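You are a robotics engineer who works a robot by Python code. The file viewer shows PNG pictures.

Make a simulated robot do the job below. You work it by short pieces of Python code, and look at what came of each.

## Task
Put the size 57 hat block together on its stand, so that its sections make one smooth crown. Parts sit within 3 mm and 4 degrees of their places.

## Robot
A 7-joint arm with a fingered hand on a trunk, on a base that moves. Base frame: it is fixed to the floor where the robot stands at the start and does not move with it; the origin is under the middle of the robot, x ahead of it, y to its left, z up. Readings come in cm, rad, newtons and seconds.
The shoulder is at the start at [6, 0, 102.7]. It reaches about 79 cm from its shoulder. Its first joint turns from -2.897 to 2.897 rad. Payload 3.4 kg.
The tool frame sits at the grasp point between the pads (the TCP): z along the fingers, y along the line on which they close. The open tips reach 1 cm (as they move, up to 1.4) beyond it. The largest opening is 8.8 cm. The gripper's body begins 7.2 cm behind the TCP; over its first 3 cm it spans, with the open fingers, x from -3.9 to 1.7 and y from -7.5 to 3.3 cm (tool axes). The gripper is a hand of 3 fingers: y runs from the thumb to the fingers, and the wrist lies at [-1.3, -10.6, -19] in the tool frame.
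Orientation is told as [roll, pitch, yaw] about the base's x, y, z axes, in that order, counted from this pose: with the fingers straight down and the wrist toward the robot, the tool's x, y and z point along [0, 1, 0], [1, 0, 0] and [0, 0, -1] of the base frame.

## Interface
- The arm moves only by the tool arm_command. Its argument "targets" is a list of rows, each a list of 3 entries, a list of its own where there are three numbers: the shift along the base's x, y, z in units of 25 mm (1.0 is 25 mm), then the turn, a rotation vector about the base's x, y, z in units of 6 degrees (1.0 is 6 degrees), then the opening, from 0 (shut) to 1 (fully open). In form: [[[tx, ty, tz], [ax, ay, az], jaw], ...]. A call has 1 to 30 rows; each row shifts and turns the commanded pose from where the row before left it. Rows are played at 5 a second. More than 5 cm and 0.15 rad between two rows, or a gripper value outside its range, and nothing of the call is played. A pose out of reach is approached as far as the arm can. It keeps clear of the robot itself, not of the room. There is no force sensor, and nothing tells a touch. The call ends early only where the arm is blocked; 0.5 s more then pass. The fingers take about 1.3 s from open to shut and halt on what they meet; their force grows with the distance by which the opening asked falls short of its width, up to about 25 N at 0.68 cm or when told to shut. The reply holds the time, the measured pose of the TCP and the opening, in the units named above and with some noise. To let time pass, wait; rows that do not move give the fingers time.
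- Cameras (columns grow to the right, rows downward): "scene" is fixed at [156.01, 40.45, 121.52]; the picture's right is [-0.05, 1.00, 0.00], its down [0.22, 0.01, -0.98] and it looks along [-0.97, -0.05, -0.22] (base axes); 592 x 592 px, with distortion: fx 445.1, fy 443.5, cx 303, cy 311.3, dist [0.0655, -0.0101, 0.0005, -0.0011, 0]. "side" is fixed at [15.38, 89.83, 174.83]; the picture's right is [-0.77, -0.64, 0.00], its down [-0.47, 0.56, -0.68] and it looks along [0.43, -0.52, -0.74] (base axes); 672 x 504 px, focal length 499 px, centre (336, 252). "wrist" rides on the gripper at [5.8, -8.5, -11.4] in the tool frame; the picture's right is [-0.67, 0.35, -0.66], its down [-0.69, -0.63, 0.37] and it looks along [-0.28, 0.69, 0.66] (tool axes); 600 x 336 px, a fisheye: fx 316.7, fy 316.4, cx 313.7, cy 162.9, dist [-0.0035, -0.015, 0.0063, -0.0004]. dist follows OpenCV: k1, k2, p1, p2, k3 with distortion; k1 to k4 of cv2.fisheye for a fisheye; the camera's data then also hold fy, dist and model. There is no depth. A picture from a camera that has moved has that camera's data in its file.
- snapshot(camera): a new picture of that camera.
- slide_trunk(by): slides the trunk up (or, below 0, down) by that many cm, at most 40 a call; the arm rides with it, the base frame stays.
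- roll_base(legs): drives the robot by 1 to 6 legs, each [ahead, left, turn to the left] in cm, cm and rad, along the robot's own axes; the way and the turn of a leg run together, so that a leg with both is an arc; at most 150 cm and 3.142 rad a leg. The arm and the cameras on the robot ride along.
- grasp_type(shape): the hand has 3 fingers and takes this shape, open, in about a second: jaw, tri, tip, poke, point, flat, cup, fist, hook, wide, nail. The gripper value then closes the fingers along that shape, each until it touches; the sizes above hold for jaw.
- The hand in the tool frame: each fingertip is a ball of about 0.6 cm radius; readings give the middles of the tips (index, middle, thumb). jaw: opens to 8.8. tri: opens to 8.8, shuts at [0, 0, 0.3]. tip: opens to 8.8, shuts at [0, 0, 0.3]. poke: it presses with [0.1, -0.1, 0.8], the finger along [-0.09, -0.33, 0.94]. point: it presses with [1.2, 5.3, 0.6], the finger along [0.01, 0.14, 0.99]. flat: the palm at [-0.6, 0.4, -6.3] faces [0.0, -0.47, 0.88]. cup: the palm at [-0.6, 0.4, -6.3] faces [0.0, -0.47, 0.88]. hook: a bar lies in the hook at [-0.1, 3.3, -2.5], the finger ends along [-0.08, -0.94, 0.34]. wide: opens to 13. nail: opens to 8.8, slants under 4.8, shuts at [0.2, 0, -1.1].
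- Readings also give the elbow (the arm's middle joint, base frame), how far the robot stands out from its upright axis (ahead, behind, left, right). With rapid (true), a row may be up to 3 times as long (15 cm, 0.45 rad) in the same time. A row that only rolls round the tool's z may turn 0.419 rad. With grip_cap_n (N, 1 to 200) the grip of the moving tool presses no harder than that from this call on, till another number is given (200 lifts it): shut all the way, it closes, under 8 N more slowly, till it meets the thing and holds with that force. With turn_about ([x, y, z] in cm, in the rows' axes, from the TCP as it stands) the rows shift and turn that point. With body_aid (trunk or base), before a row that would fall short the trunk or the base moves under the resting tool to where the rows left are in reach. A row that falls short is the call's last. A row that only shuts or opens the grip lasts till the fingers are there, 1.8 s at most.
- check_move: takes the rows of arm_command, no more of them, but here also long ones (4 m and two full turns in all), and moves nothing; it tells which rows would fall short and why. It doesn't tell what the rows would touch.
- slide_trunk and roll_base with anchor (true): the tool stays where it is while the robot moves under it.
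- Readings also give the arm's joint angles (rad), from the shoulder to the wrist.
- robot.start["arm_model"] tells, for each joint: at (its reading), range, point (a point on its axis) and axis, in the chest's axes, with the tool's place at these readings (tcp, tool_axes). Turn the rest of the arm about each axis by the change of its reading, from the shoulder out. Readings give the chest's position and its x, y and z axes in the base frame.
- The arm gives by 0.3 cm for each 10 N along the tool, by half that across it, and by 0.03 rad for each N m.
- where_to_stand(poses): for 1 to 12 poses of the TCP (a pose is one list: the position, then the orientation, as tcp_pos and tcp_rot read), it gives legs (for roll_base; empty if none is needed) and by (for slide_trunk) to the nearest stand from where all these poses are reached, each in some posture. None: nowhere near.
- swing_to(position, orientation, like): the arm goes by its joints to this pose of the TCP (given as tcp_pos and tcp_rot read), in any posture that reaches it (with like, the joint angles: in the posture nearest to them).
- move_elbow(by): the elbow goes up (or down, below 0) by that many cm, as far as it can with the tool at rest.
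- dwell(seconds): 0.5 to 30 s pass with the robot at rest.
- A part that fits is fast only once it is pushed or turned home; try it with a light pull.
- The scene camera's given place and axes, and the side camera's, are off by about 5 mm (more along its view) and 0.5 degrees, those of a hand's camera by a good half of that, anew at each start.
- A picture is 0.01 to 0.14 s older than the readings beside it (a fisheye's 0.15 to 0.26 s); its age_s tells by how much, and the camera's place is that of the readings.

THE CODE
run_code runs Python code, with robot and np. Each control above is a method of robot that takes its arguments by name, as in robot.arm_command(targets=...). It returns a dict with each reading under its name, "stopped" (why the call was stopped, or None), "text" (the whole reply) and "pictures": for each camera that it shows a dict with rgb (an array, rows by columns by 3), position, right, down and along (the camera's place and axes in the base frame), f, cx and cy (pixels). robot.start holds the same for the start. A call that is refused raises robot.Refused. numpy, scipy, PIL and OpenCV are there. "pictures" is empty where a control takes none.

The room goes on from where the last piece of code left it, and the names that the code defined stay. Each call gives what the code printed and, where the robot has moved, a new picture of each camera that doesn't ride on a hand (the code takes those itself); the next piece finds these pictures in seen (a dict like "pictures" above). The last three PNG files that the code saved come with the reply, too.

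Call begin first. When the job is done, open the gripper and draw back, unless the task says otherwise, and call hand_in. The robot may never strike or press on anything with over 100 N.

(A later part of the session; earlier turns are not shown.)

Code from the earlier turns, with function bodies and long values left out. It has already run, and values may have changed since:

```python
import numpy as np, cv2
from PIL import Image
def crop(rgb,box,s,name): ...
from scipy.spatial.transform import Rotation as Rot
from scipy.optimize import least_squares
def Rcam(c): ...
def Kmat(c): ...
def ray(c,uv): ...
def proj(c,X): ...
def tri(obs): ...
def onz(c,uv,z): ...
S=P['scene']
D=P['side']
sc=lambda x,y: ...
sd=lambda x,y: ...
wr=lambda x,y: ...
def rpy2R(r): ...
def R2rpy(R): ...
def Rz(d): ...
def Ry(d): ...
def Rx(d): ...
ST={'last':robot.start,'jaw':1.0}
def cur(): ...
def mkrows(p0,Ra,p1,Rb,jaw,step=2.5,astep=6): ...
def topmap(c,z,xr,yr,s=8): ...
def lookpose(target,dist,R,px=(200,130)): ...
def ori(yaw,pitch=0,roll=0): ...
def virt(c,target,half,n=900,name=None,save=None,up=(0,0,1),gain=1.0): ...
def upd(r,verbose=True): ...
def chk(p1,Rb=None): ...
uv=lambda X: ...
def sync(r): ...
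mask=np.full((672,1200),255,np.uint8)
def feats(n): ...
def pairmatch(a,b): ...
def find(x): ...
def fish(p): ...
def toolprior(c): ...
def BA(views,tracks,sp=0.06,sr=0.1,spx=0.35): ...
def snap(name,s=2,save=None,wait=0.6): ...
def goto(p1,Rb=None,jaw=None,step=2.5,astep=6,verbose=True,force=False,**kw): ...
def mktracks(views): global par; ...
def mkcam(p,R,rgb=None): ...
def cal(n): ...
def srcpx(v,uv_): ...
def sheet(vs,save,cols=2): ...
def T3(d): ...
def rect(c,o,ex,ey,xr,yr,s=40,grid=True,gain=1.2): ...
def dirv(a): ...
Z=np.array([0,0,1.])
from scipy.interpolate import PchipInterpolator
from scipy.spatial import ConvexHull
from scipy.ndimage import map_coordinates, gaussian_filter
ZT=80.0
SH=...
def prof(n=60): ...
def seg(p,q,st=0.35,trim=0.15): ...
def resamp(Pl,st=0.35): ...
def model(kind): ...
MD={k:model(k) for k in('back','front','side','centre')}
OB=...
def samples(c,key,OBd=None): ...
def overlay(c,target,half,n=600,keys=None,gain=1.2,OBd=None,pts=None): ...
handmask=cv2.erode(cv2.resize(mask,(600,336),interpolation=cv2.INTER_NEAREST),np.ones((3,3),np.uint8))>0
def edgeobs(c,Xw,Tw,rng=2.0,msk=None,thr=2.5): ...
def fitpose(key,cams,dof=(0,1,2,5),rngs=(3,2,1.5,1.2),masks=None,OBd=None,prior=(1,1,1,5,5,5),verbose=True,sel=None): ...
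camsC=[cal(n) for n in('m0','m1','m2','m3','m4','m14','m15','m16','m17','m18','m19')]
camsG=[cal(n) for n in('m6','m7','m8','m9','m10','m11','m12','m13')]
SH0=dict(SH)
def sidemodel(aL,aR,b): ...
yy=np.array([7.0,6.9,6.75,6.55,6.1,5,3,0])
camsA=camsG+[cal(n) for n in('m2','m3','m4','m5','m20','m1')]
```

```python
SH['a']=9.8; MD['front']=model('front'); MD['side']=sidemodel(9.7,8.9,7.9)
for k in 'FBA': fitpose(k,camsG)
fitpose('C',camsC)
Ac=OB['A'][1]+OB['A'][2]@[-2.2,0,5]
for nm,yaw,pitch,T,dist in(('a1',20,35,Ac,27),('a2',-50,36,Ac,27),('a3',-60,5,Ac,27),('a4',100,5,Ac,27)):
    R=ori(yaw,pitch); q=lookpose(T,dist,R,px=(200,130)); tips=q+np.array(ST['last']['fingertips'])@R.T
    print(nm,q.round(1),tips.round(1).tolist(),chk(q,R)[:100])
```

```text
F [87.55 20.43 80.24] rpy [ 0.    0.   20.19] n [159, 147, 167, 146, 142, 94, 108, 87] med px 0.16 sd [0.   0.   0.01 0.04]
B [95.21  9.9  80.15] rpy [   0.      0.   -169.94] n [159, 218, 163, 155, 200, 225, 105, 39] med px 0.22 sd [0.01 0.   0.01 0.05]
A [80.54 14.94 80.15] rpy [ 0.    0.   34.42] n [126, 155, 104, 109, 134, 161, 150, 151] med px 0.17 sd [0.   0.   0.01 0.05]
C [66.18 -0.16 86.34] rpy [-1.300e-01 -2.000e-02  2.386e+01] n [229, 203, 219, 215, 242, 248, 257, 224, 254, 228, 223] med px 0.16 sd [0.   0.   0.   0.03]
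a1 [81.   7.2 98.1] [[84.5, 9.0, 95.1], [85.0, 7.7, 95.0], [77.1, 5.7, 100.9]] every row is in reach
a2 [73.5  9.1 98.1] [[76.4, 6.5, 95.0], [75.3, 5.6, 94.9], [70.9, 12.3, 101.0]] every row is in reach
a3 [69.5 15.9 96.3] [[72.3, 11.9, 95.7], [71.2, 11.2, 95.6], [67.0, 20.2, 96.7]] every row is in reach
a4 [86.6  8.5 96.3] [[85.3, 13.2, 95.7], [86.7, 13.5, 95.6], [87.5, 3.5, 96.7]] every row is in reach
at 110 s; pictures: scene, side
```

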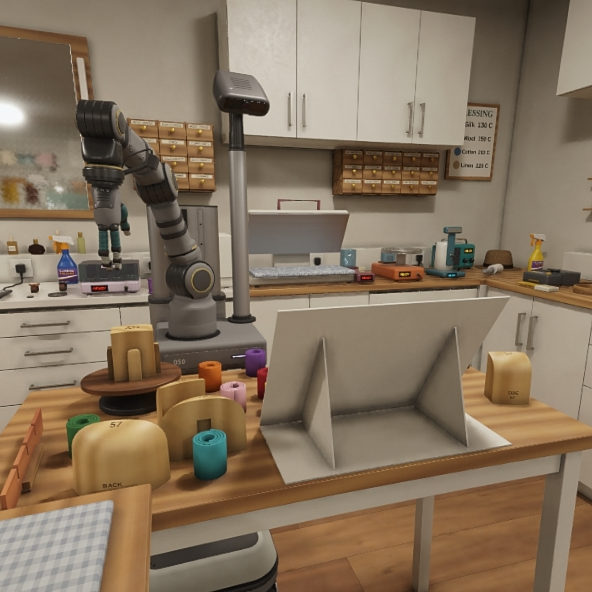

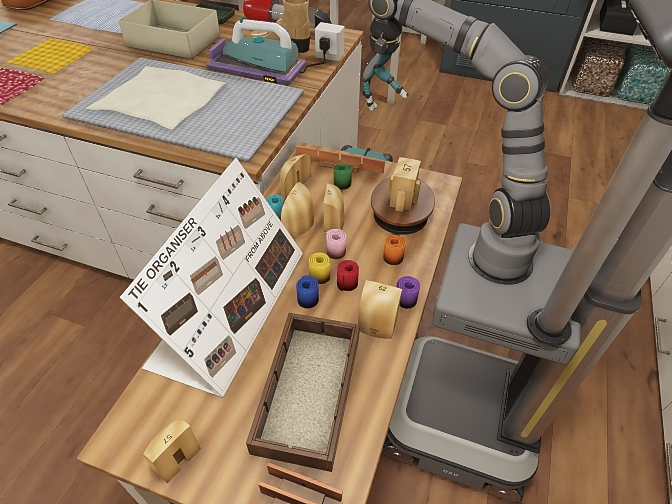

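```python
for nm,yaw,pitch,T,dist in(('a4',100,5,Ac,27),('a1',20,35,Ac,27),('a2',-50,36,Ac,27),('a3',-60,5,Ac,27)):
    R=ori(yaw,pitch); q=lookpose(T,dist,R,px=(200,130))
    goto([q[0],q[1],104],R,verbose=False); goto(q,R); snap(nm); goto([q[0],q[1],104],R,verbose=False)
sheet([virt(cal(n),Ac,6.5,600,n,gain=1.1) for n in('a1','a2','a3','a4')],'a.png')
pA,RA=OB['A'][1:]
sheet([rect(cal(n),pA+[0,0,6],-RA[:,1],RA[:,0],(-5.5,5.5),(-6.5,1.5),55) for n in('a1','a2','m9','g2')],'b.png')
```

```text
Traceback (most recent call last):
  File "code28", line 4, in <module>
    goto([q[0],q[1],104],R,verbose=False); goto(q,R); snap(nm); goto([q[0],q[1],104],R,verbose=False)
    ~~~~^^^^^^^^^^^^^^^^^^^^^^^^^^^^^^^^^
  File "code19", line 20, in goto
    if bad: raise RuntimeError('short/stopped: '+r['text'])
            ^^^^^^^^^^^^^^^^^^^^^^^^^^^^^^^^^^^^^^^^^^^^^^^
RuntimeError: short/stopped: clock: 114.3
tcp_pos: [86.26, 8.55, 104.16]
tcp_rot: [0.008, 0.092, 1.72]
gripper_width: 8.77
shape: jaw
fingertips: [[0.47, 4.92, 0.23], [-0.92, 4.99, 0.31], [-0.02, -5.02, 0.09]]
joint angles: [0.553, 1.124, 1.115, 0.264, -0.438, 1.902, -1.48]
elbow: [59.92, 1.6, 112.71]
out of reach, approached as far as the arm can: row 17 (row 17: the arm is stretched; short by 0.4 cm and 0.035 rad)
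joints allow a turn about the tool's z of: [0.0, 0.0]
trunk travel left (down, up): [-50.0, 9.0]
robot x, y, heading: [29.82, 1.55, 0.347]
stands out: [59.5, 26.3, 27.5, 26.8]
chest position: [30.21, 1.44, 102.67]
chest axes: [[0.94, 0.3411, -0.0001], [-0.3411, 0.94, -0.0002], [0.0, 0.0002, 1.0]]
at 114 s; pictures: scene, side
```

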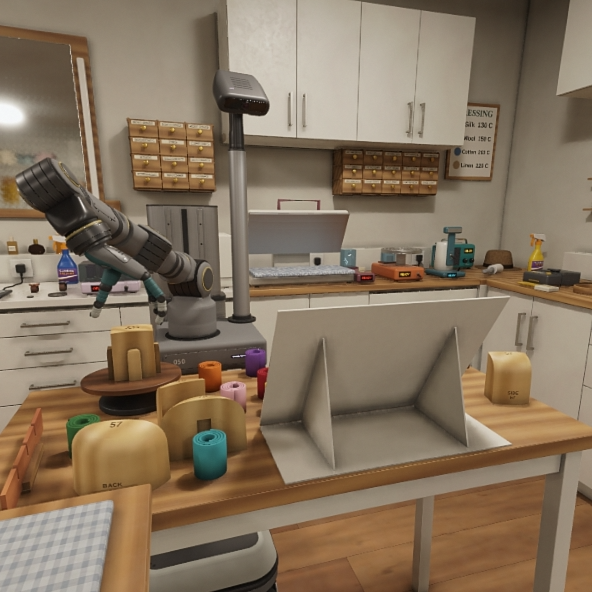

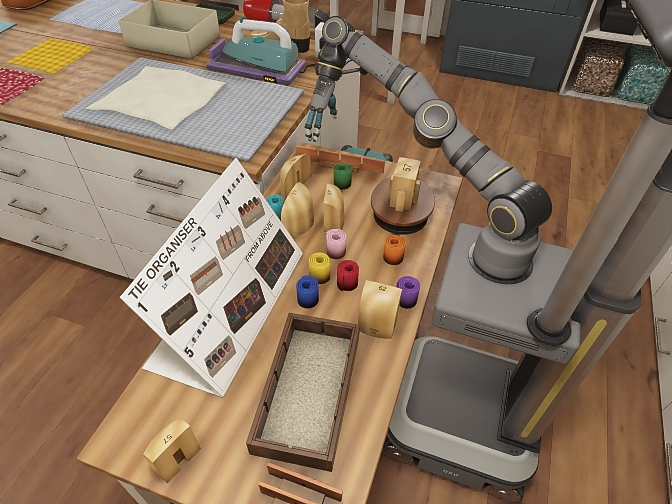

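```python
sync(robot.slide_trunk(by=7))
for nm,yaw,pitch,T,dist in(('a4',95,5,Ac,27),('a1',20,35,Ac,27),('a2',-50,36,Ac,27),('a3',-60,5,Ac,27)):
    R=ori(yaw,pitch); q=lookpose(T,dist,R,px=(200,130))
    goto([q[0],q[1],103],R,verbose=False); goto(q,R); snap(nm); goto([q[0],q[1],103],R,verbose=False)
sheet([virt(cal(n),Ac,6.5,600,n,gain=1.1) for n in('a1','a2','a3','a4')],'a.png')
pA,RA=OB['A'][1:]
sheet([rect(cal(n),pA+[0,0,6],-RA[:,1],RA[:,0],(-5.5,5.5),(-6.5,1.5),55) for n in('a1','a2','m9','g2')],'b.png')
```

```text
t 115.6 pos [86.34, 8.41, 111.05] rpy [ 0.5  5.3 98.5] w 8.77 stop None q [0.56, 1.13, 1.17, 0.26, -0.49, 1.91, -1.48]  meas-cmd [0. 0. 0.] [0. 0. 0.]
    elbow [59.74, 1.78, 119.71] [29.82, 1.55, 0.347] [-57.0, 2.0]
t 118.1 pos [86.06, 7.8, 96.5] rpy [ 0.1  5.1 95.1] w 8.77 stop None q [0.94, 1.17, 1.14, 1.03, -0.44, 1.34, -1.45]  meas-cmd [-0.1   0.01  0.17] [-0.1  0.1  0.1]
    elbow [58.06, -7.92, 118.94]
t 123.9 pos [80.97, 7.29, 98.17] rpy [ 0.2 34.8 20.1] w 8.77 stop None q [0.78, 0.76, 0.77, 1.35, -0.53, 1.21, 0.02]  meas-cmd [-0.05  0.1   0.07] [ 0.2 -0.2 -0. ]
    elbow [54.57, -2.72, 126.9]
t 129.3 pos [73.37, 9.2, 98.19] rpy [ -0.3  36.  -50.2] w 8.77 stop None q [0.84, 0.34, 0.65, 1.86, -0.26, 1.01, 1.14]  meas-cmd [-0.17  0.06  0.09] [-0.1  0.2 -0. ]
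    elbow [46.58, -0.21, 133.09]
t 133.7 pos [69.29, 16.12, 96.47] rpy [  0.    5.1 -60.1] w 8.77 stop None q [0.48, 0.3, 0.8, 2.09, -0.87, 1.13, 2.21]  meas-cmd [-0.2   0.22  0.14] [ 0.1  0.  -0.1]
    elbow [45.74, 4.46, 134.0]
at 136 s; pictures: scene, side, a.png, b.png
```

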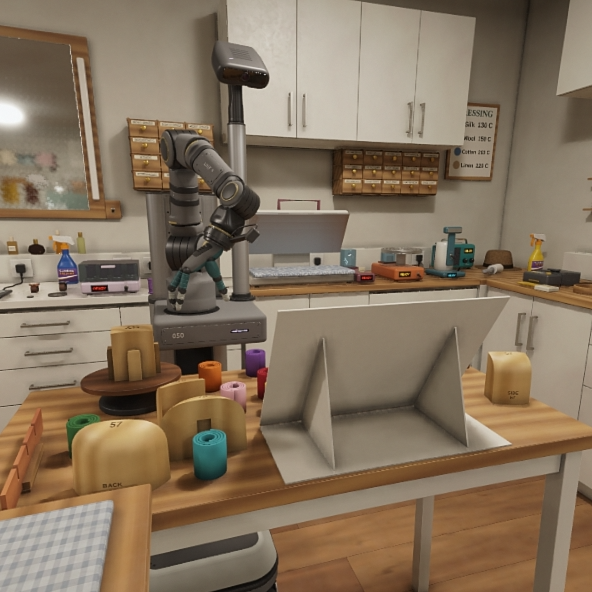

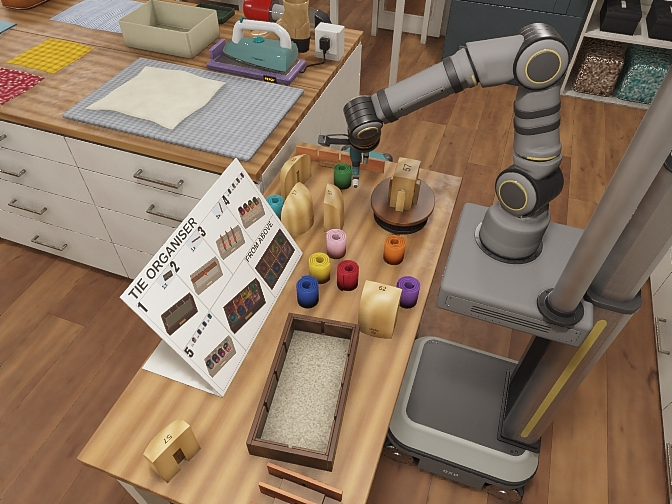

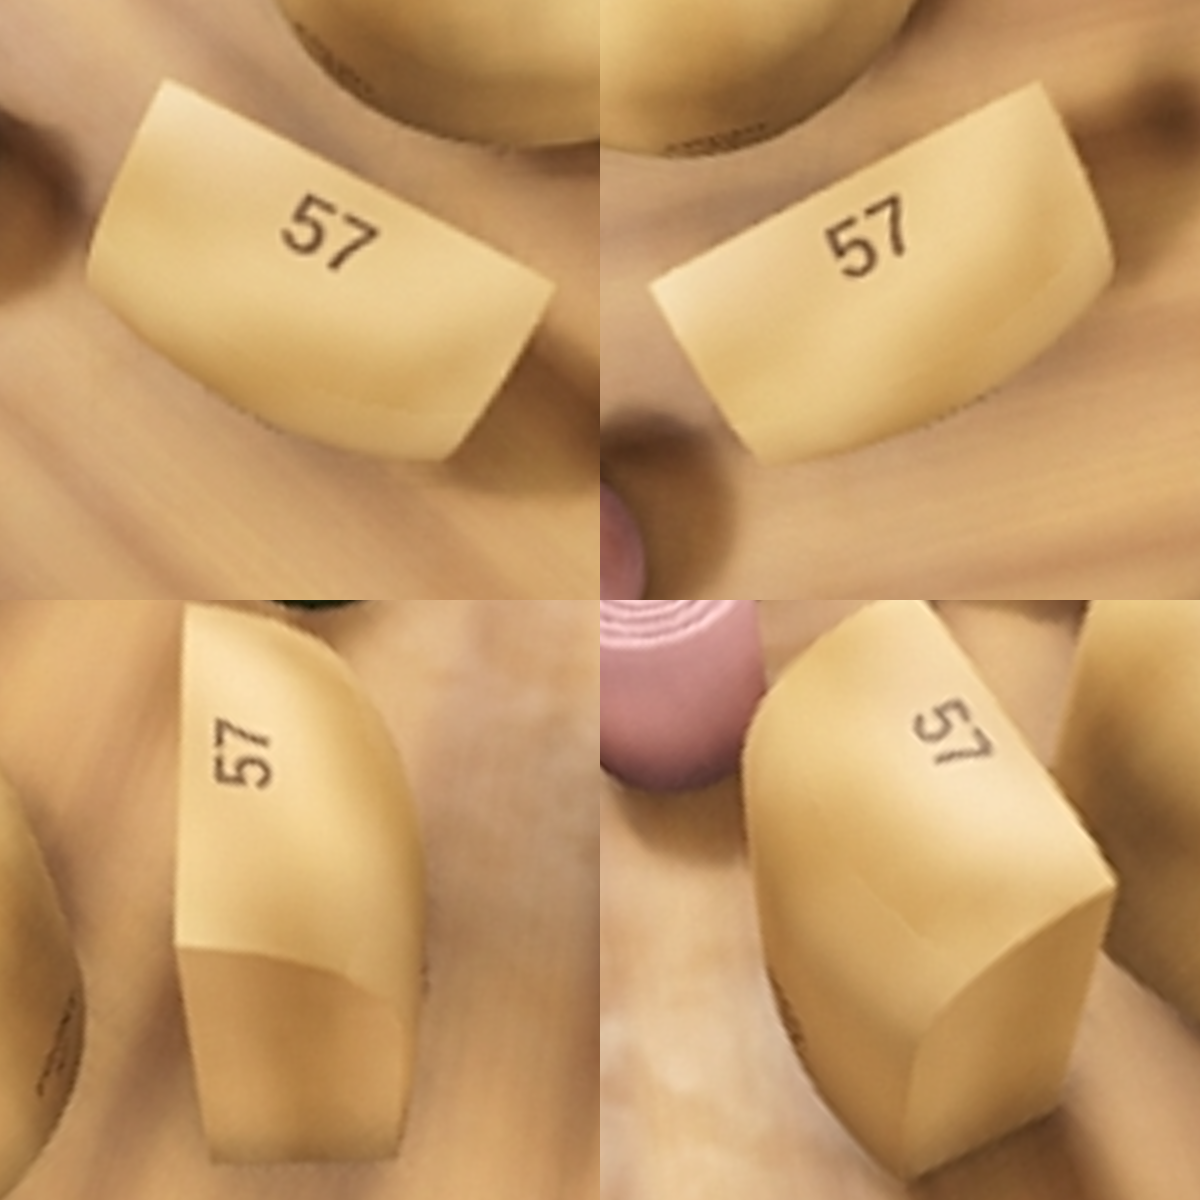

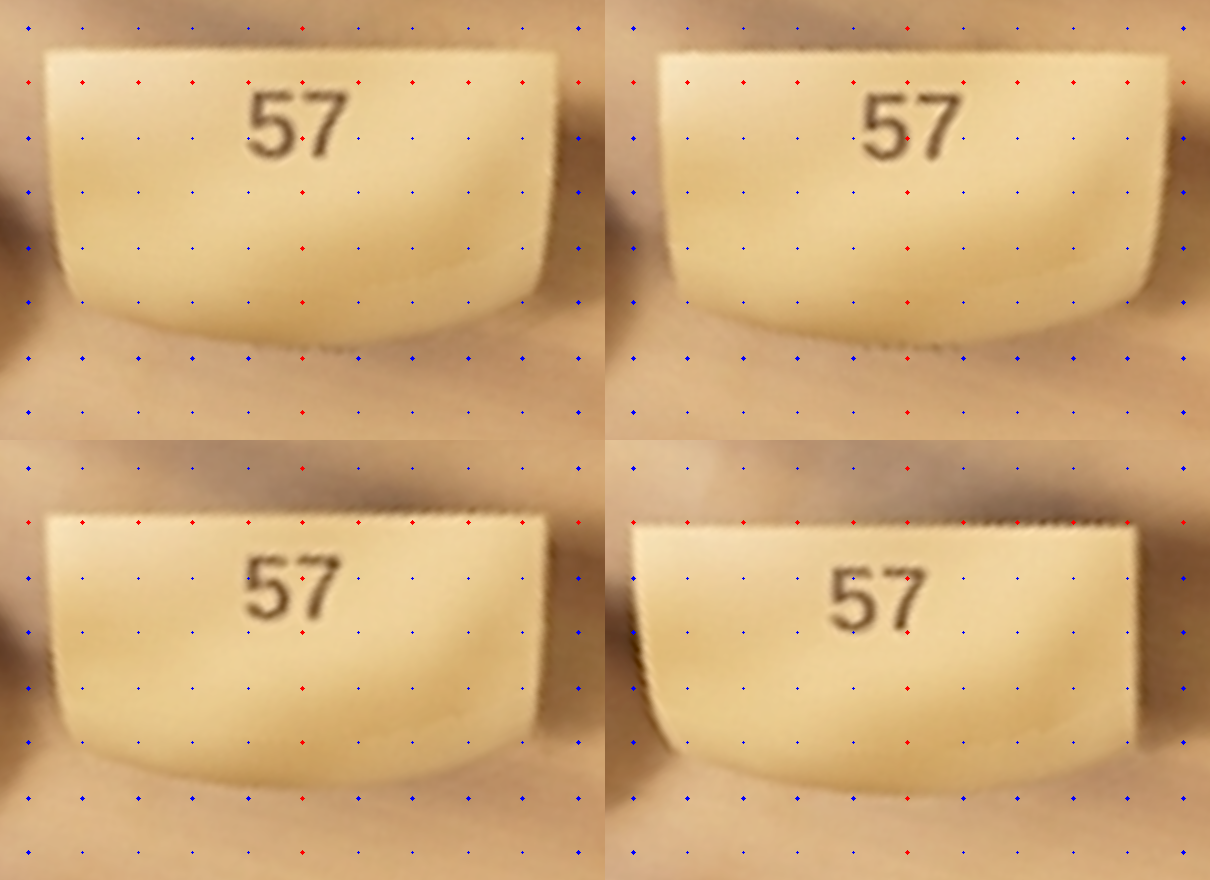

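```python
def depthprof(c,p,R,zo=6):
    out=[]
    for y in(3.6,3,2,0,-2,-3,-3.6):
        x0=2.8-7.9*np.sqrt(0.965**2-(y/9.3)**2); vals=[]
        for xx,zz in((0,10.05),(x0,zo)):
            xs=np.arange(-0.5,0.5,0.02)+xx; pr=0
            for dy in np.linspace(-.2,.2,7):
                sl=0 if xx==0 else 7.9*(y/9.3**2)/np.sqrt(0.965**2-(y/9.3)**2)
                u=proj(c,np.c_[xs+sl*dy,0*xs+y+dy,0*xs+zz]@R.T+p); f=c['rgb'].astype(float)
                ch=f[...,1]-f[...,2]*0.7
                pr=pr+map_coordinates(ch,[u[:,1],u[:,0]],order=3)
            g=np.abs(np.gradient(gaussian_filter(pr,2))); w_=np.maximum(g-0.5*g.max(),0); vals.append((xs*w_).sum()/w_.sum())
        out.append(vals[0]-vals[1])
    return np.round(out,2)
for n in('a1','a2','m9','m4','k15'): print(n,depthprof(cal(n),pA,RA))
camsA2=[cal(n) for n in('a1','a2','a3','a4')]
for aL,aR in((8.9,9.8),(9.8,8.9),(9.3,9.3)):
    MD['side']=sidemodel(aL,aR,7.9); OBt={k:list(v) for k,v in OB.items()}
    print(aL,aR,[round(fitpose('A',[c],OBd=OBt,rngs=(2,1.5),verbose=False),3) for c in camsA2])
MD['side']=sidemodel(9.8,8.9,7.9)
sheet([rect(cal('a3'),pA+RA[:,1]*4,RA[:,0],Z,(-6,1),(-1,11),60),rect(cal('a4'),pA-RA[:,1]*4,RA[:,0],Z,(-6,1),(-1,11),60)],'a.png')
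```

```text
a1 [4.11 4.28 4.52 4.75 4.59 4.33 4.08]
a2 [4.09 4.25 4.47 4.72 4.57 4.32 4.06]
m9 [4.1  4.28 4.48 4.71 4.6  4.32 4.05]
m4 [4.1  4.34 4.53 4.91 4.78 4.53 4.28]
k15 [4.08 4.23 4.51 4.69 4.59 4.32 4.05]
8.9 9.8 [np.float64(0.674), np.float64(0.862), np.float64(0.637), np.float64(0.801)]
9.8 8.9 [np.float64(0.546), np.float64(0.499), np.float64(0.603), np.float64(0.617)]
9.3 9.3 [np.float64(0.702), np.float64(0.726), np.float64(0.738), np.float64(0.635)]
at 136 s; pictures: a.png
```

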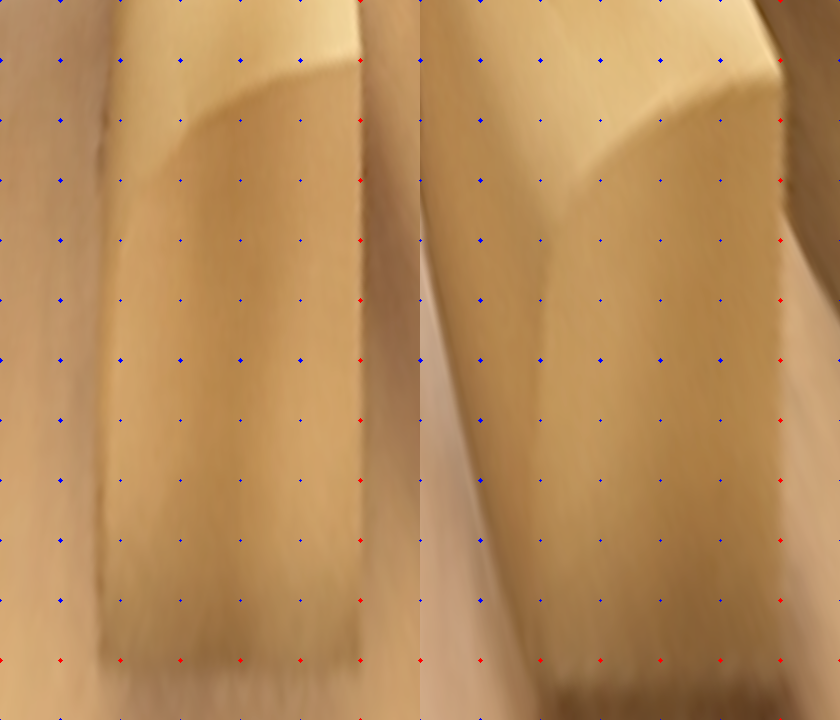

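```python
def fitcam(c,keys,rngs=(3,2,1.5,1.2),prior=(0.5,0.5,0.5,0.5,0.5,0.5),x0=None,masks=None,extra=None,verbose=True):
    x=np.zeros(6) if x0 is None else np.array(x0,float); Rc=Rcam(c); p0=np.array(c['position'],float)
    def mk(x):
        d=dict(c); d['position']=p0+x[:3]; d['right'],d['down'],d['along']=Rc@Rot.from_rotvec(np.radians(x[3:])).as_matrix().T; return d
    for rng in rngs:
        cc=mk(x); dat=[]
        for k in keys:
            X,Tn=samples(cc,k)
            if len(X)==0: continue
            Xw=X@OB[k][2].T+OB[k][1]; ok,uo,nr,wt=edgeobs(cc,Xw,Tn@OB[k][2].T,rng,masks); dat.append((Xw[ok],uo[ok],nr[ok],wt[ok]))
        Xw,uo,nr,wt=[np.concatenate([d[i] for d in dat]) for i in range(4)]
        def res(x):
            cc=mk(x); r=[((proj(cc,Xw)-uo)*nr).sum(1)*wt/0.5,x/np.array(prior)]
            if extra: r.append(((proj(cc,[e[0] for e in extra])-np.array([e[1] for e in extra]))/0.7).ravel())
            return np.concatenate(r)
        s=least_squares(res,x,loss='soft_l1'); x=s.x
    if verbose: print(x.round(2),'med px',np.median(abs(s.fun)).round(2)*0.5)
    return mk(x)
def manualcam(c,ex):
    Rc=Rcam(c); p0=np.array(c['position'],float)
    def res(x):
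        d=dict(c); d['position']=p0+x[:3]; d['right'],d['down'],d['along']=Rc@Rot.from_rotvec(np.radians(x[3:])).as_matrix().T
        return np.r_[(proj(d,[e[0] for e in ex])-np.array([e[1] for e in ex])).ravel()/0.7,x/0.6]
    return least_squares(res,np.zeros(6),loss='soft_l1').x
W=lambda k,q:OB[k][1]+OB[k][2]@np.array(q,float)
exS=[(W('C',[2.8,-4,9.9]),sc(441,125)),(W('C',[2.8,4,9.9]),sc(612,115)),(W('C',[2.8,-4,0]),sc(458,325)),(W('A',[0,4,9.95]),sc(819,316)),(W('A',[0,-4,9.9]),sc(634,353)),(W('F',[0,-1.15,6.62]),sc(787,480)),(W('F',[0,1.15,6.62]),sc(843,475))]
exD=[(W('C',[2.8,-4,9.9]),sd(748,137)),(W('C',[-2.8,-4,9.9]),sd(857,154)),(W('C',[-2.8,4,9.9]),sd(833,252)),(W('C',[2.8,4,9.9]),sd(718,233)),(W('A',[0,4,9.95]),sd(370,366)),(W('A',[0,-4,9.9]),sd(386,266))]
FX={}
for nm,c0,ex in(('scene',S,exS),('side',D,exD)):
    x0=manualcam(c0,ex); print(x0.round(2)); FX[nm]=fitcam(c0,'CAFB',rngs=(2,1.5,1.2),x0=x0)
def fx(nm,fresh=False,n=1):
    c={k:v for k,v in FX[nm].items() if k!='_g'}
    c['rgb']=np.mean([robot.snapshot(camera=nm)['pictures'][nm]['rgb'] for _ in range(n)],0).round().astype(np.uint8) if fresh else seen[nm]['rgb']; return c
sheet([overlay(FX['scene'],[82,8,87],17,700),overlay(FX['side'],[80,10,87],22,700)],'a.png')
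goto([88,8,113],ori(-80))
sync(robot.grasp_type(shape='wide')); print(ST['last']['fingertips'])
goto(ST['cmd'][0],jaw=8.0/13); print(ST['last']['fingertips'])
p,R=cur(); c=fx('scene',True,3)
Image.fromarray(rect(c,p,R[:,1],-R[:,2],(-12,10),(-3,16),40)).save('b.png')
```

```text
[-1.3  -0.1  -0.16  0.55 -0.51  0.28]
[-0.22 -0.12 -0.28  0.39 -0.16  0.02] med px 0.195
[ 0.12 -0.37 -0.15 -0.24  0.19 -0.17]
[-0.12 -0.72 -0.15 -0.29  0.29  0.07] med px 0.095
t 138.8 pos [87.93, 8.02, 113.1] rpy [ -0.2   0.2 -79.9] w 8.77 stop None q [0.27, 0.82, 0.54, 0.7, -1.03, 1.81, 1.69]  meas-cmd [-0.07  0.02  0.1 ] [0.2 0.2 0.1]
    elbow [56.73, 7.02, 125.15]
t 139.7 pos [87.93, 8.03, 113.09] rpy [ -0.1   0.2 -79.9] w 12.22 stop None q [0.27, 0.82, 0.54, 0.7, -1.03, 1.81, 1.69]  meas-cmd [0. 0. 0.] [0. 0. 0.]
    elbow [56.31, 7.3, 125.29] [29.82, 1.55, 0.347] [-57.1, 1.9]
[[0.51, 6.97, -0.84], [-0.83, 6.88, -0.87], [-0.12, -6.93, -1.2]]
t 141.6 pos [87.93, 8.03, 113.08] rpy [ -0.1   0.2 -79.9] w 7.97 stop None q [0.27, 0.82, 0.54, 0.7, -1.03, 1.81, 1.69]  meas-cmd [ 0.    0.   -0.01] [0. 0. 0.]
    elbow [56.31, 7.3, 125.29]
[[0.43, 4.17, 0.36], [-0.95, 4.54, 0.32], [0.04, -4.68, 0.27]]
at 142 s; pictures: scene, side, a.png, b.png
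```

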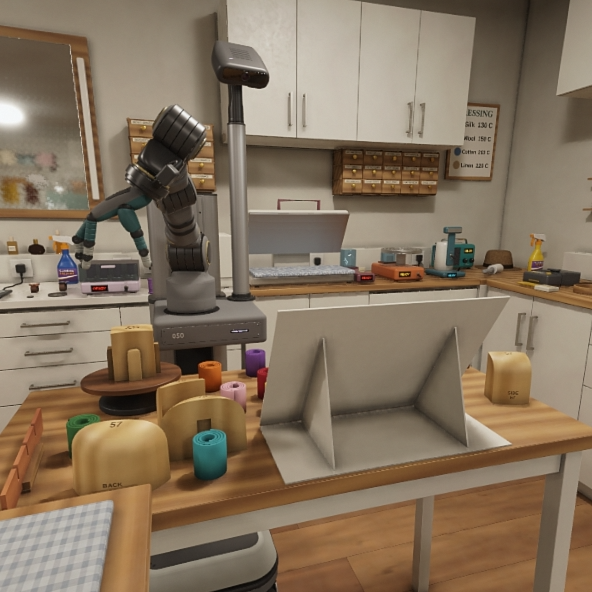

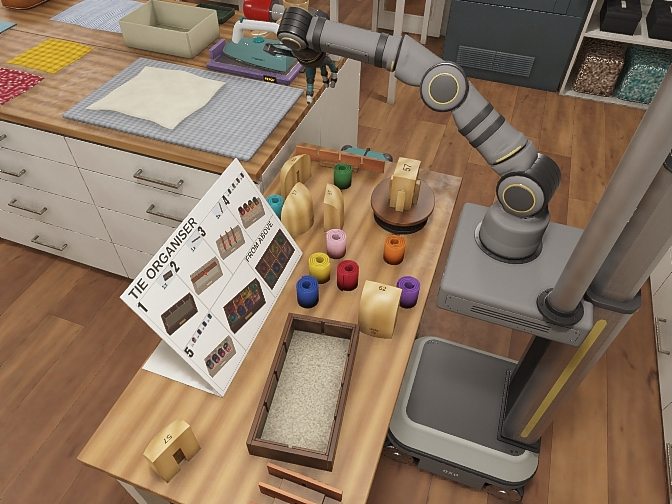

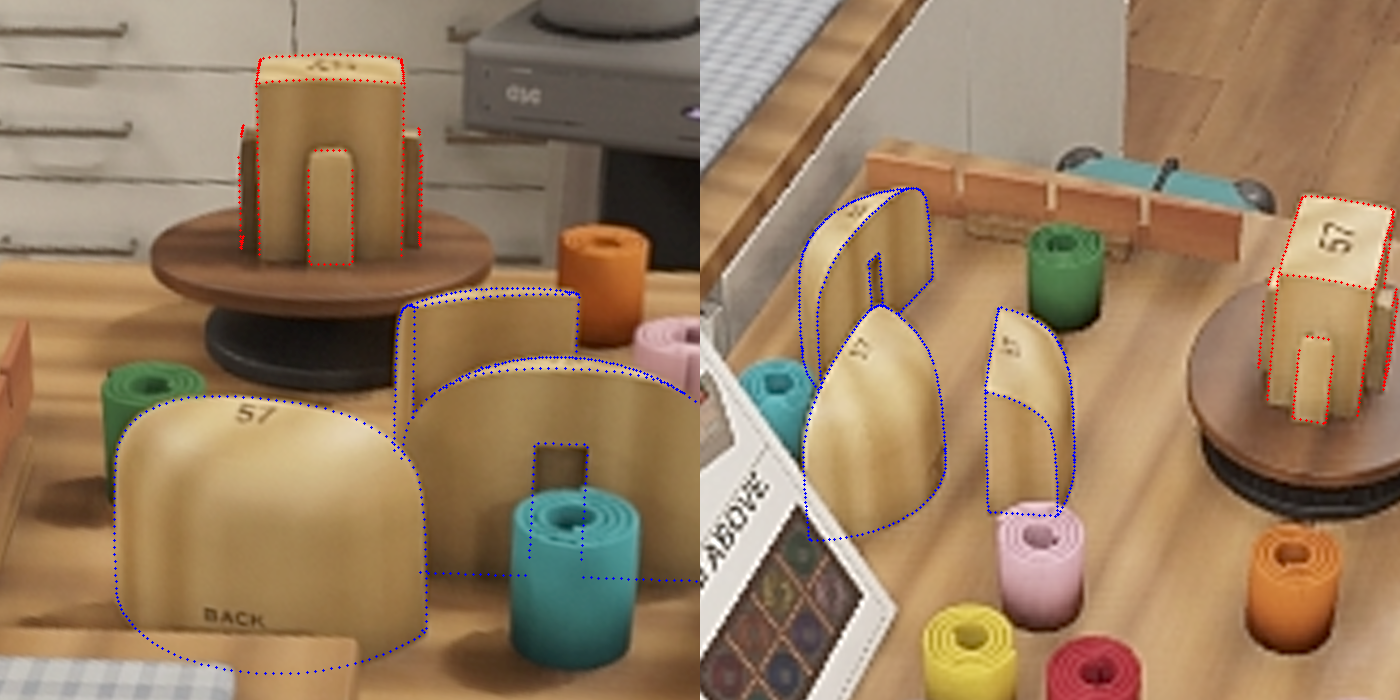

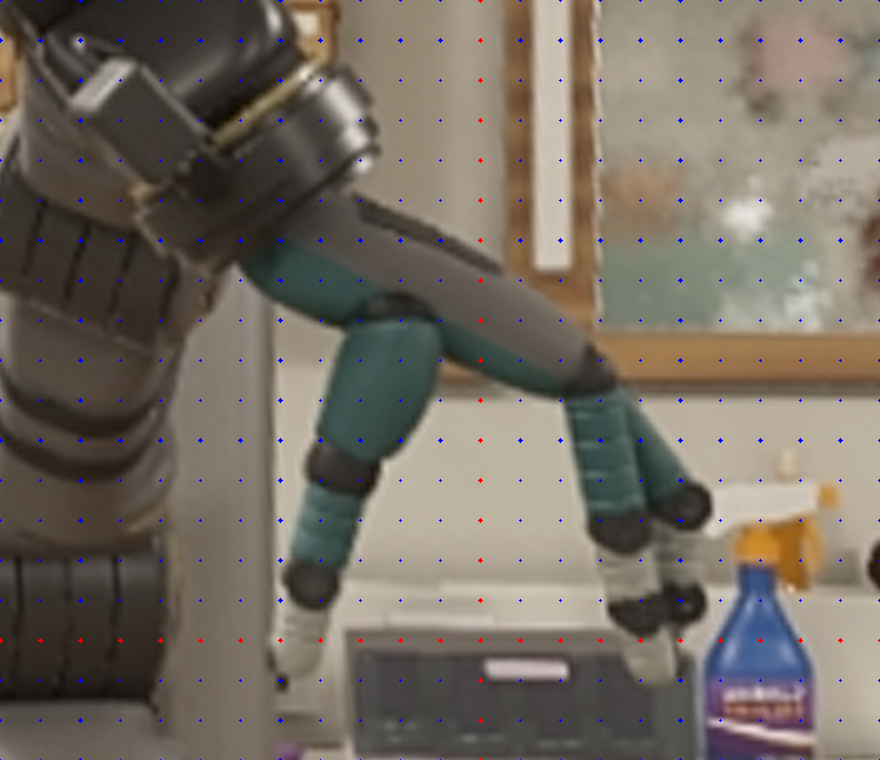

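```python
ims=[]
def handview(lbl):
    upd(robot.dwell(seconds=0.5),False)
    p,R=cur(); c=fx('scene',True,2); im=rect(c,p,R[:,1],-R[:,2],(-8,8),(-2,10),28)
    cv2.putText(im,lbl+' w=%.1f'%ST['last']['gripper_width'],(5,20),0,0.6,(255,255,0),2); print(lbl,ST['last']['gripper_width'],ST['last']['fingertips']); return im
goto(ST['cmd'][0],jaw=1,verbose=False); ims.append(handview('wide'))
goto(ST['cmd'][0],jaw=0.8,verbose=False); ims.append(handview('wide'))
goto(ST['cmd'][0],jaw=5.3/13,verbose=False); ims.append(handview('wide'))
for shp in('tri','jaw'):
    ST['last']=robot.grasp_type(shape=shp); ST['jaw']=1; ims.append(handview(shp))
    for wd in(8.0,5.3):
        goto(ST['cmd'][0],jaw=wd/8.8,verbose=False); ims.append(handview(shp))
sheet(ims,'a.png',3)
```

```text
wide 12.96 [[0.49, 7.13, -1.32], [-0.87, 7.11, -1.08], [0.04, -7.06, -1.28]]
wide 10.39 [[0.52, 5.72, -0.22], [-0.85, 5.86, -0.07], [-0.03, -5.77, -0.24]]
wide 5.4 [[0.56, 3.2, 0.31], [-0.88, 3.19, 0.32], [-0.03, -3.41, 0.34]]
tri 8.24 [[0.83, 4.91, 0.09], [-0.83, 4.99, 0.46], [-0.01, -5.01, 0.11]]
tri 8.26 [[0.66, 4.25, 0.47], [-0.81, 4.57, 0.38], [-0.02, -4.73, 0.18]]
tri 5.49 [[0.69, 3.37, 0.37], [-0.84, 3.23, 0.3], [0.01, -3.35, 0.34]]
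jaw 7.97 [[0.54, 5.07, 0.16], [-1.05, 5.02, 0.31], [-0.1, -5.04, 0.12]]
jaw 8.12 [[0.55, 4.61, 0.35], [-0.9, 4.58, 0.34], [0.01, -4.64, 0.22]]
jaw 5.25 [[0.49, 3.17, 0.31], [-0.97, 3.16, 0.37], [-0.04, -3.34, 0.32]]
at 157 s; pictures: scene, side, a.png
```

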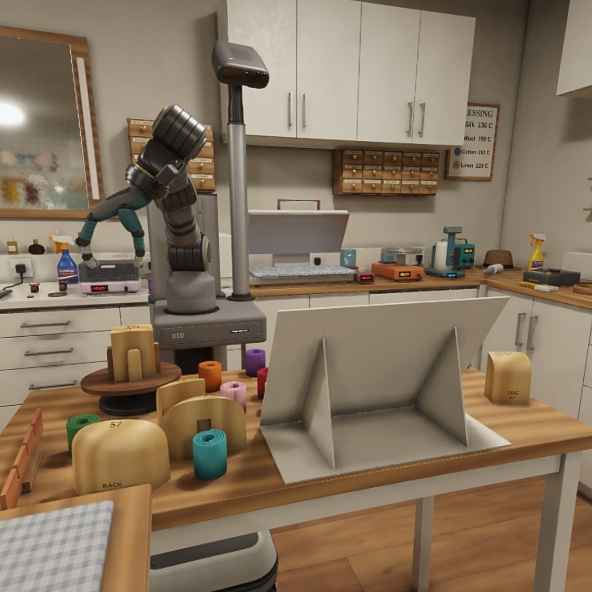

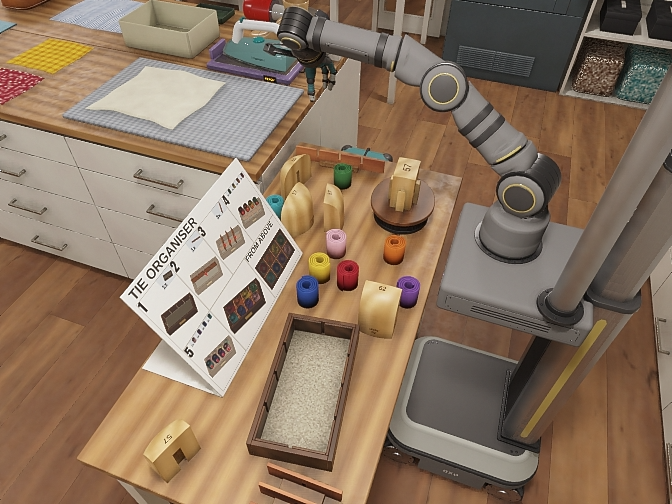

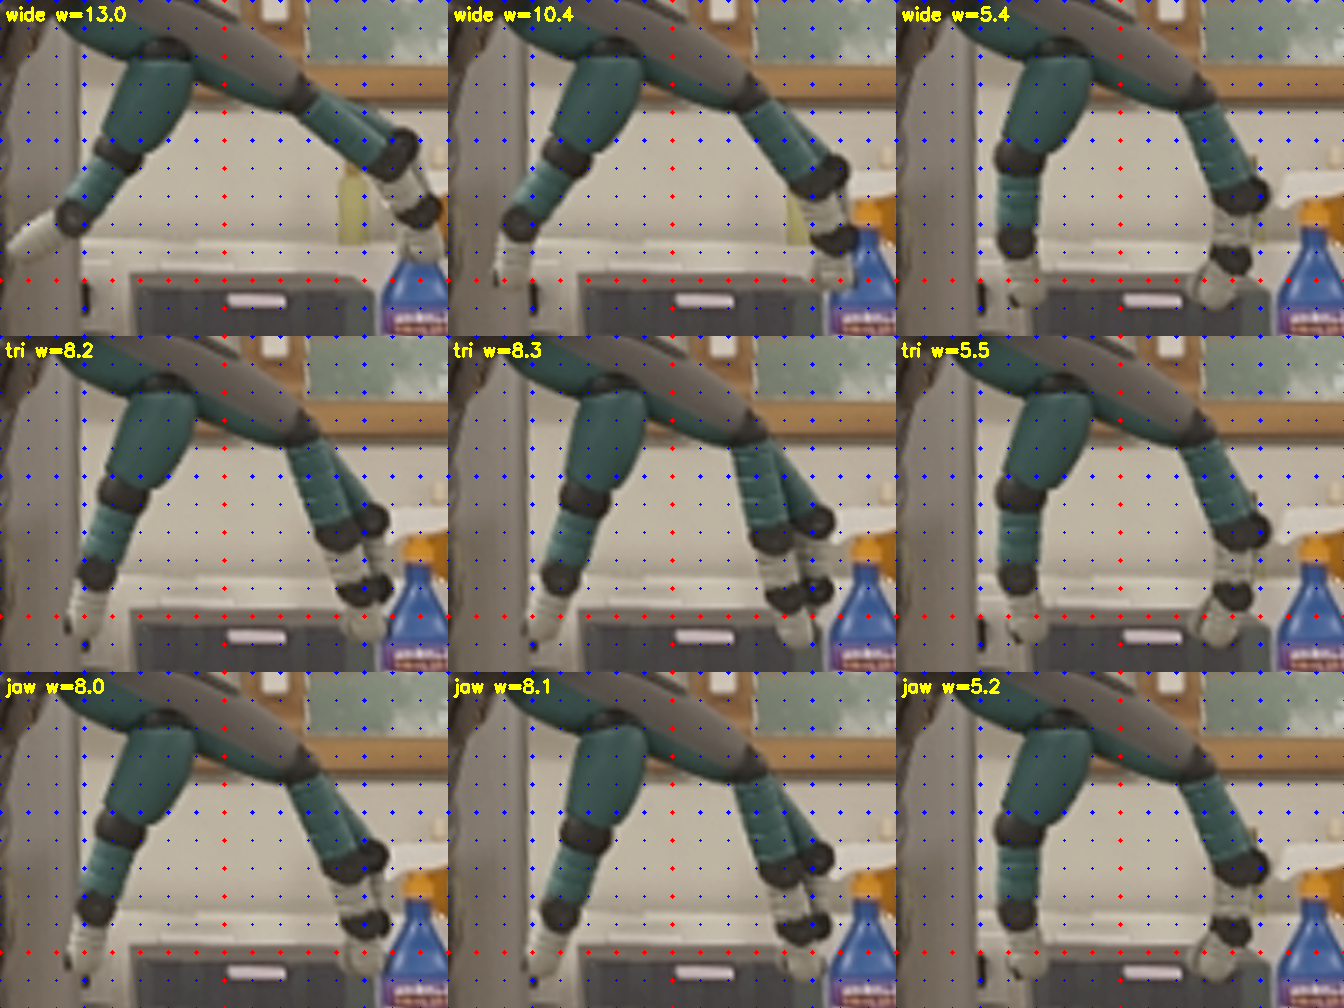

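```python
def Tm(p,R): T=np.eye(4); T[:3,:3]=R; T[:3,3]=p; return T
def pR(T): return T[:3,3].copy(),T[:3,:3].copy()
def Tob(k): return Tm(OB[k][1],OB[k][2])
def home(an,gap=0,dz=0):
    d0=2.8 if an in(0,180) else 4.0
    return Tob('C')@Tm(Rz(an)@[d0+gap,0,dz],Rz(an+180))
def chain(poses,step=8,astep=15):
    p0,Ra=ST['cmd']; rows=[]; marks=[]
    for p1,Rb in poses:
        rows+=mkrows(p0,Ra,p1,Rb,ST['jaw'],step,astep); p0,Ra=np.array(p1,float),Rb; marks.append(len(rows))
    return marks,robot.check_move(targets=rows)['text'].split('\nfingertips')[0]
OB['C'][1][2]=86.27; OB['C'][2]=Rz(23.87)
Gs=Tm([-1.95,0,8.25],Ry(-12)@ori(-90))   # tool in the side piece's frame
Tg=Tob('A')@Gs; print(Tg.round(2))
up=lambda T,dz:Tm([0,0,dz],np.eye(3))@T
mid=Tm([80,12,94],Rz(119))@Gs
print(chain([pR(up(Tg,10)),pR(Tg),pR(up(Tg,14)),pR(mid),pR(home(0,3,7.5)@Gs),pR(home(0,0,7.5)@Gs),pR(home(0)@Gs)]))
```

```text
[[ 0.81  0.57  0.17 78.93]
 [ 0.55 -0.82  0.12 13.83]
 [ 0.21  0.   -0.98 88.4 ]
 [ 0.    0.    0.    1.  ]]
([3, 5, 7, 13, 19, 20, 21], 'every row is in reach')
at 157 s; pictures: scene, side
```

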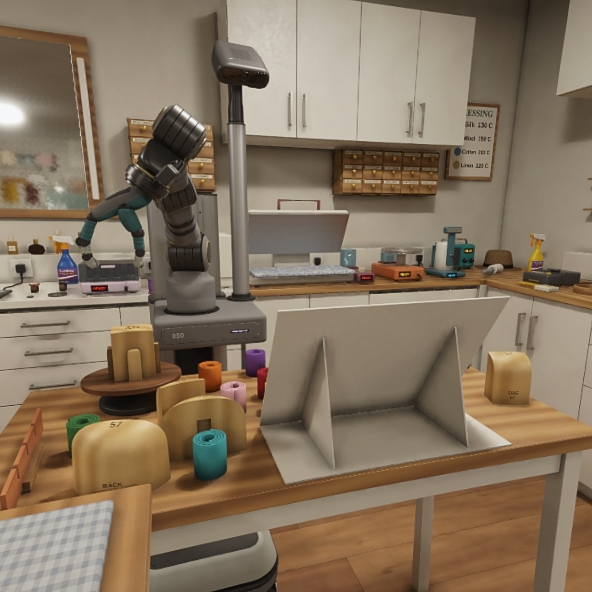

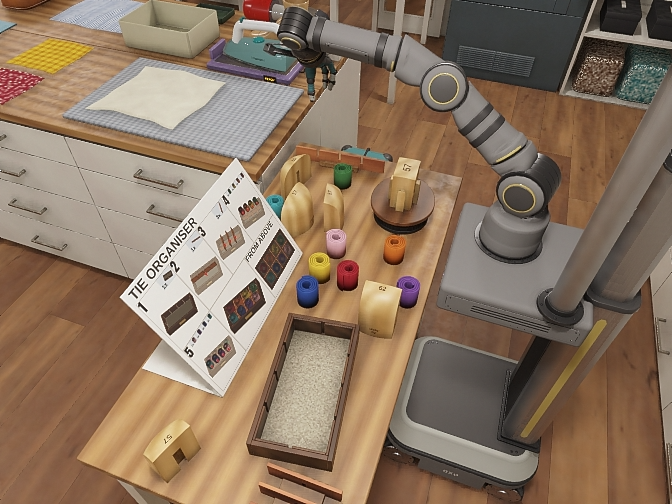

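```python
ST['last']=robot.grasp_type(shape='wide'); ST['jaw']=0.8
goto(*pR(up(Tg,14)),jaw=0.8)
goto(*pR(up(Tg,4)))
c=snap('pA',2,'a.png'); c=cal('pA')
sheet([overlay(c,W('A',[-2,0,7]),9,600,['A']),overlay(fx('scene',True),W('A',[-2,0,9]),10,600,['A']),overlay(fx('side',True),W('A',[-2,0,9]),10,600,['A'])],'b.png')
```

```text
t 160.0 pos [78.95, 13.84, 102.53] rpy [ 12.1  -0.2 -55.7] w 10.24 stop None q [0.55, 0.26, 0.72, 1.93, -1.01, 1.0, 2.11]  meas-cmd [0.02 0.01 0.13] [-0.1 -0.2 -0.2]
    elbow [45.09, 4.07, 134.33]
t 161.2 pos [79.19, 13.7, 92.49] rpy [ 12.   -0.2 -55.7] w 10.23 stop None q [0.44, 0.51, 0.62, 2.0, -1.32, 0.92, 2.44]  meas-cmd [ 0.26 -0.13  0.09] [-0.2 -0.1 -0.1]
    elbow [50.82, 4.07, 131.4]
at 162 s; pictures: scene, side, a.png, b.png
```

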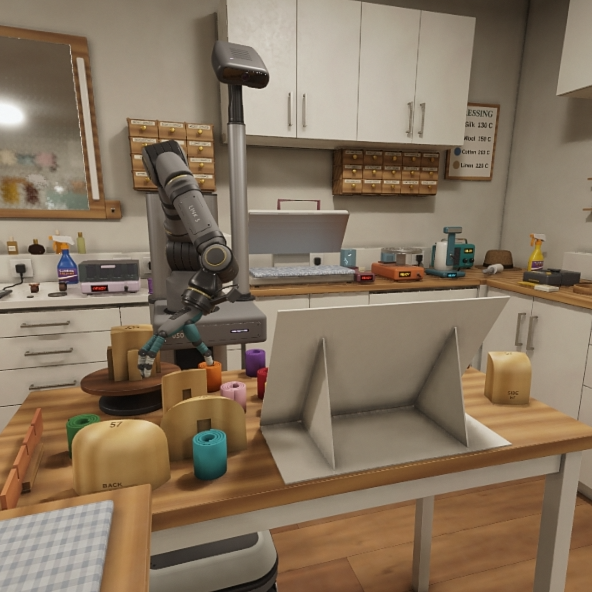

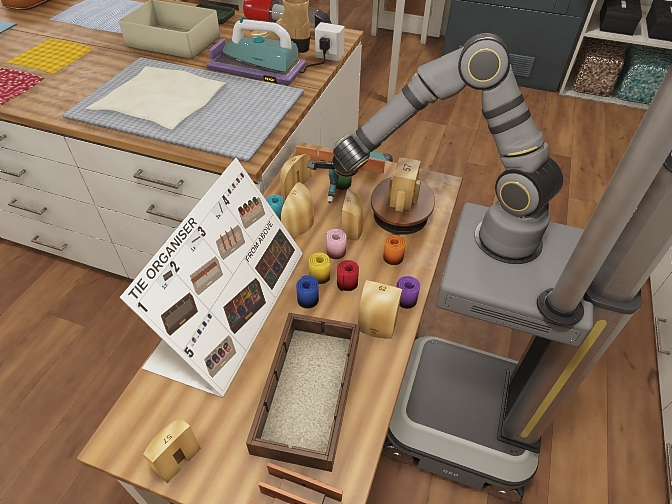

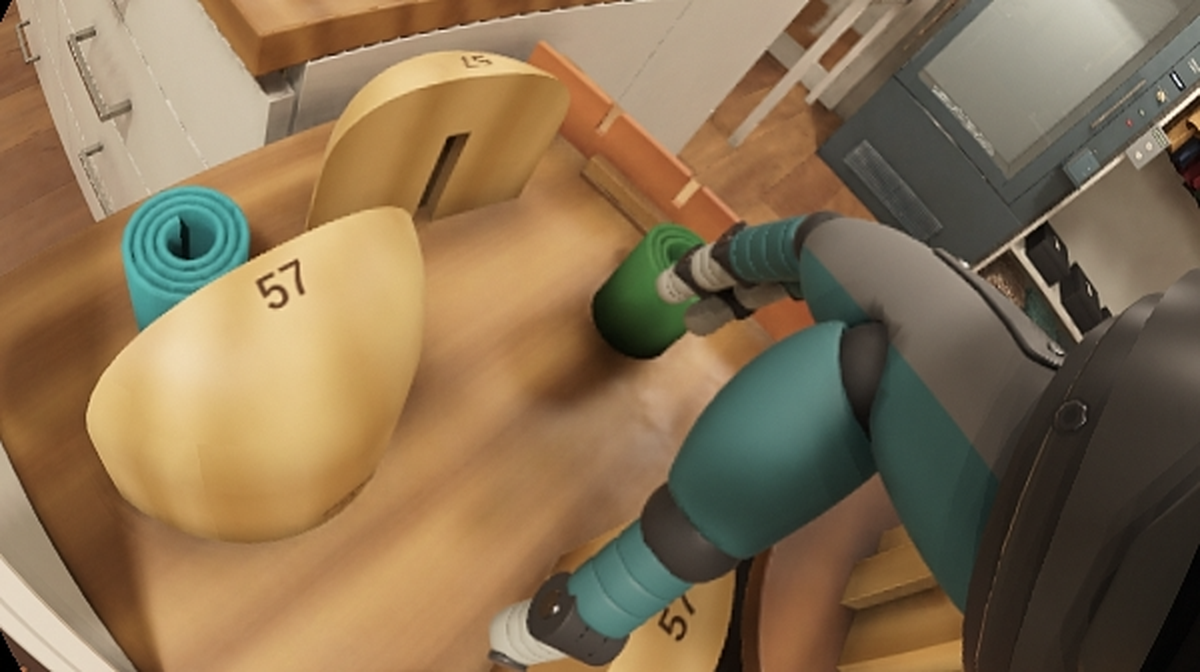

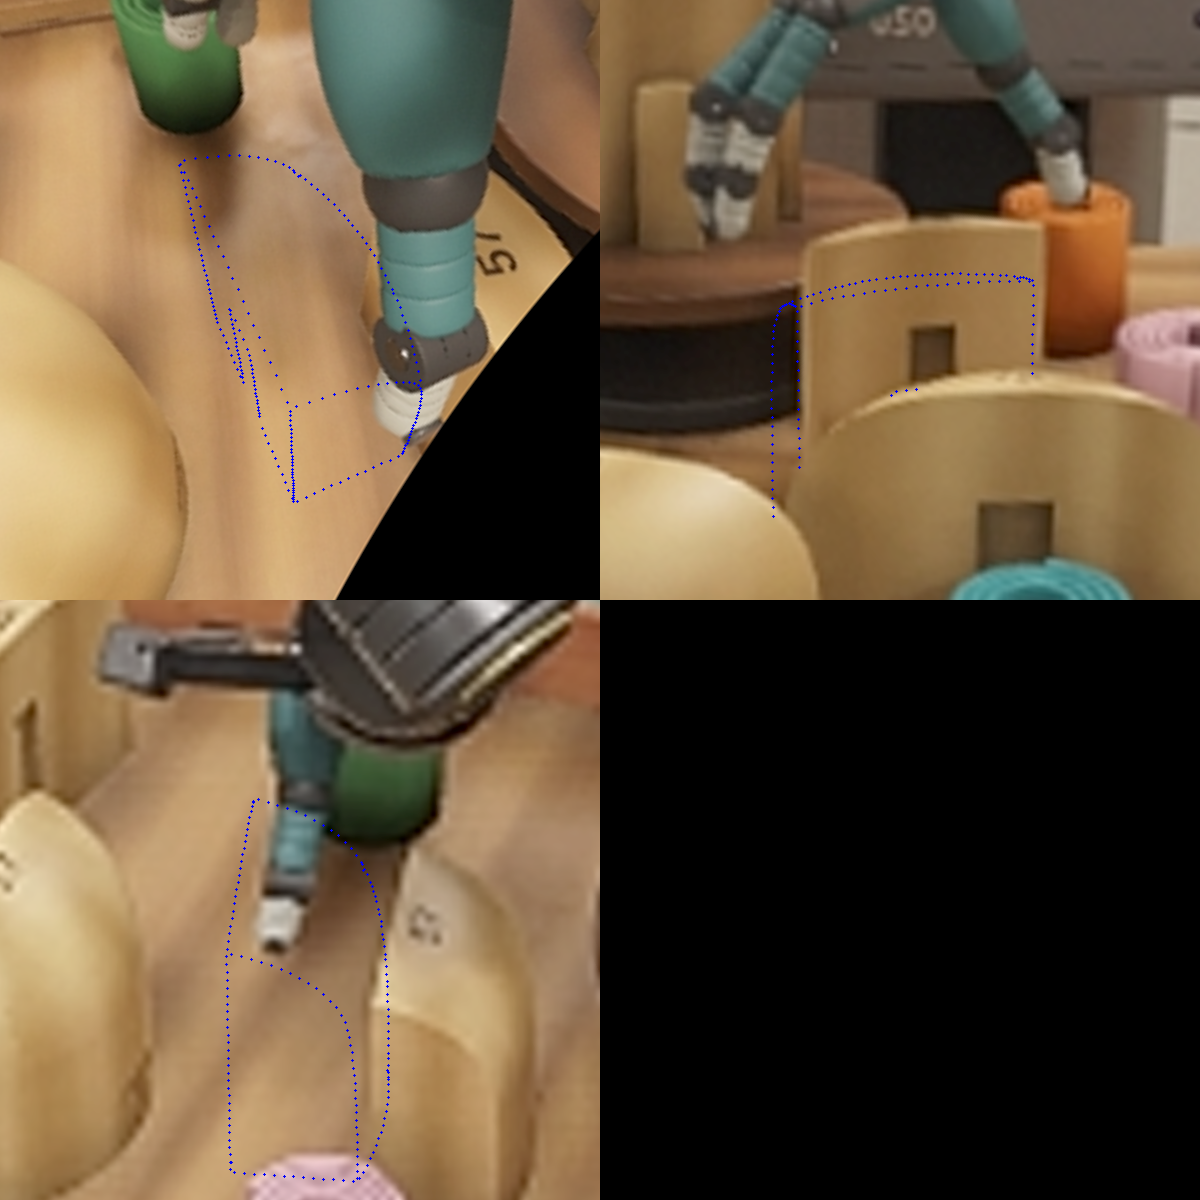

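```python
goto(*pR(up(Tg,13)))
cs=fx('scene',True,2); cd=fx('side',True,2)
def diffim(a,b):
    d=np.abs(gaussian_filter(a.astype(float),(1,1,0))-gaussian_filter(b.astype(float),(1,1,0))).max(-1); return np.clip(d*5,0,255).astype(np.uint8)
Image.fromarray(diffim(cd['rgb'],D['rgb'])).save('c.png')
Ac=np.array([75,13,85])
for nm,yaw,pitch in(('a5',-55,15),('a6',10,25),('a7',80,15)):
    R=ori(yaw,pitch); q=lookpose(Ac,32,R,px=(200,130)); q[2]=max(q[2],102)
    goto(q,R); snap(nm)
sheet([virt(cal(n),Ac,9,600,n,gain=1.1) for n in('a5','a6','a7')]+[virt(cd,Ac,12,600,'a8')],'a.png')
```

```text
t 163.3 pos [79.14, 13.99, 101.53] rpy [ 12.1  -0.2 -55.7] w 10.23 stop None q [0.55, 0.3, 0.74, 1.94, -1.05, 1.0, 2.14]  meas-cmd [0.21 0.16 0.13] [-0.1 -0.2 -0.1]
    elbow [45.9, 3.7, 133.85]
t 165.0 pos [65.45, 14.09, 102.13] rpy [  0.3  14.6 -55.1] w 10.23 stop None q [0.64, -0.14, 0.76, 2.2, -0.35, 1.0, 1.61]  meas-cmd [-0.14  0.01  0.13] [-0.1 -0.5 -0.1]
    elbow [35.41, 6.0, 136.05]
t 168.5 pos [72.99, 5.69, 102.72] rpy [-0.1 24.9  9.7] w 10.23 stop None q [0.75, 0.14, 0.45, 1.9, -0.04, 0.9, -0.12]  meas-cmd [-0.02  0.24  0.08] [-0.1 -0.1 -0.2]
    elbow [42.54, 2.2, 135.08]
t 172.8 pos [81.02, 5.62, 102.18] rpy [ 0.  15.  79.7] w 10.23 stop None q [0.92, 0.59, 0.7, 1.43, 0.01, 1.15, -1.37]  meas-cmd [0.12 0.04 0.18] [-0.   0.  -0.3]
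    elbow [51.05, -3.59, 130.02]
at 173 s; pictures: scene, side, c.png, a.png
```

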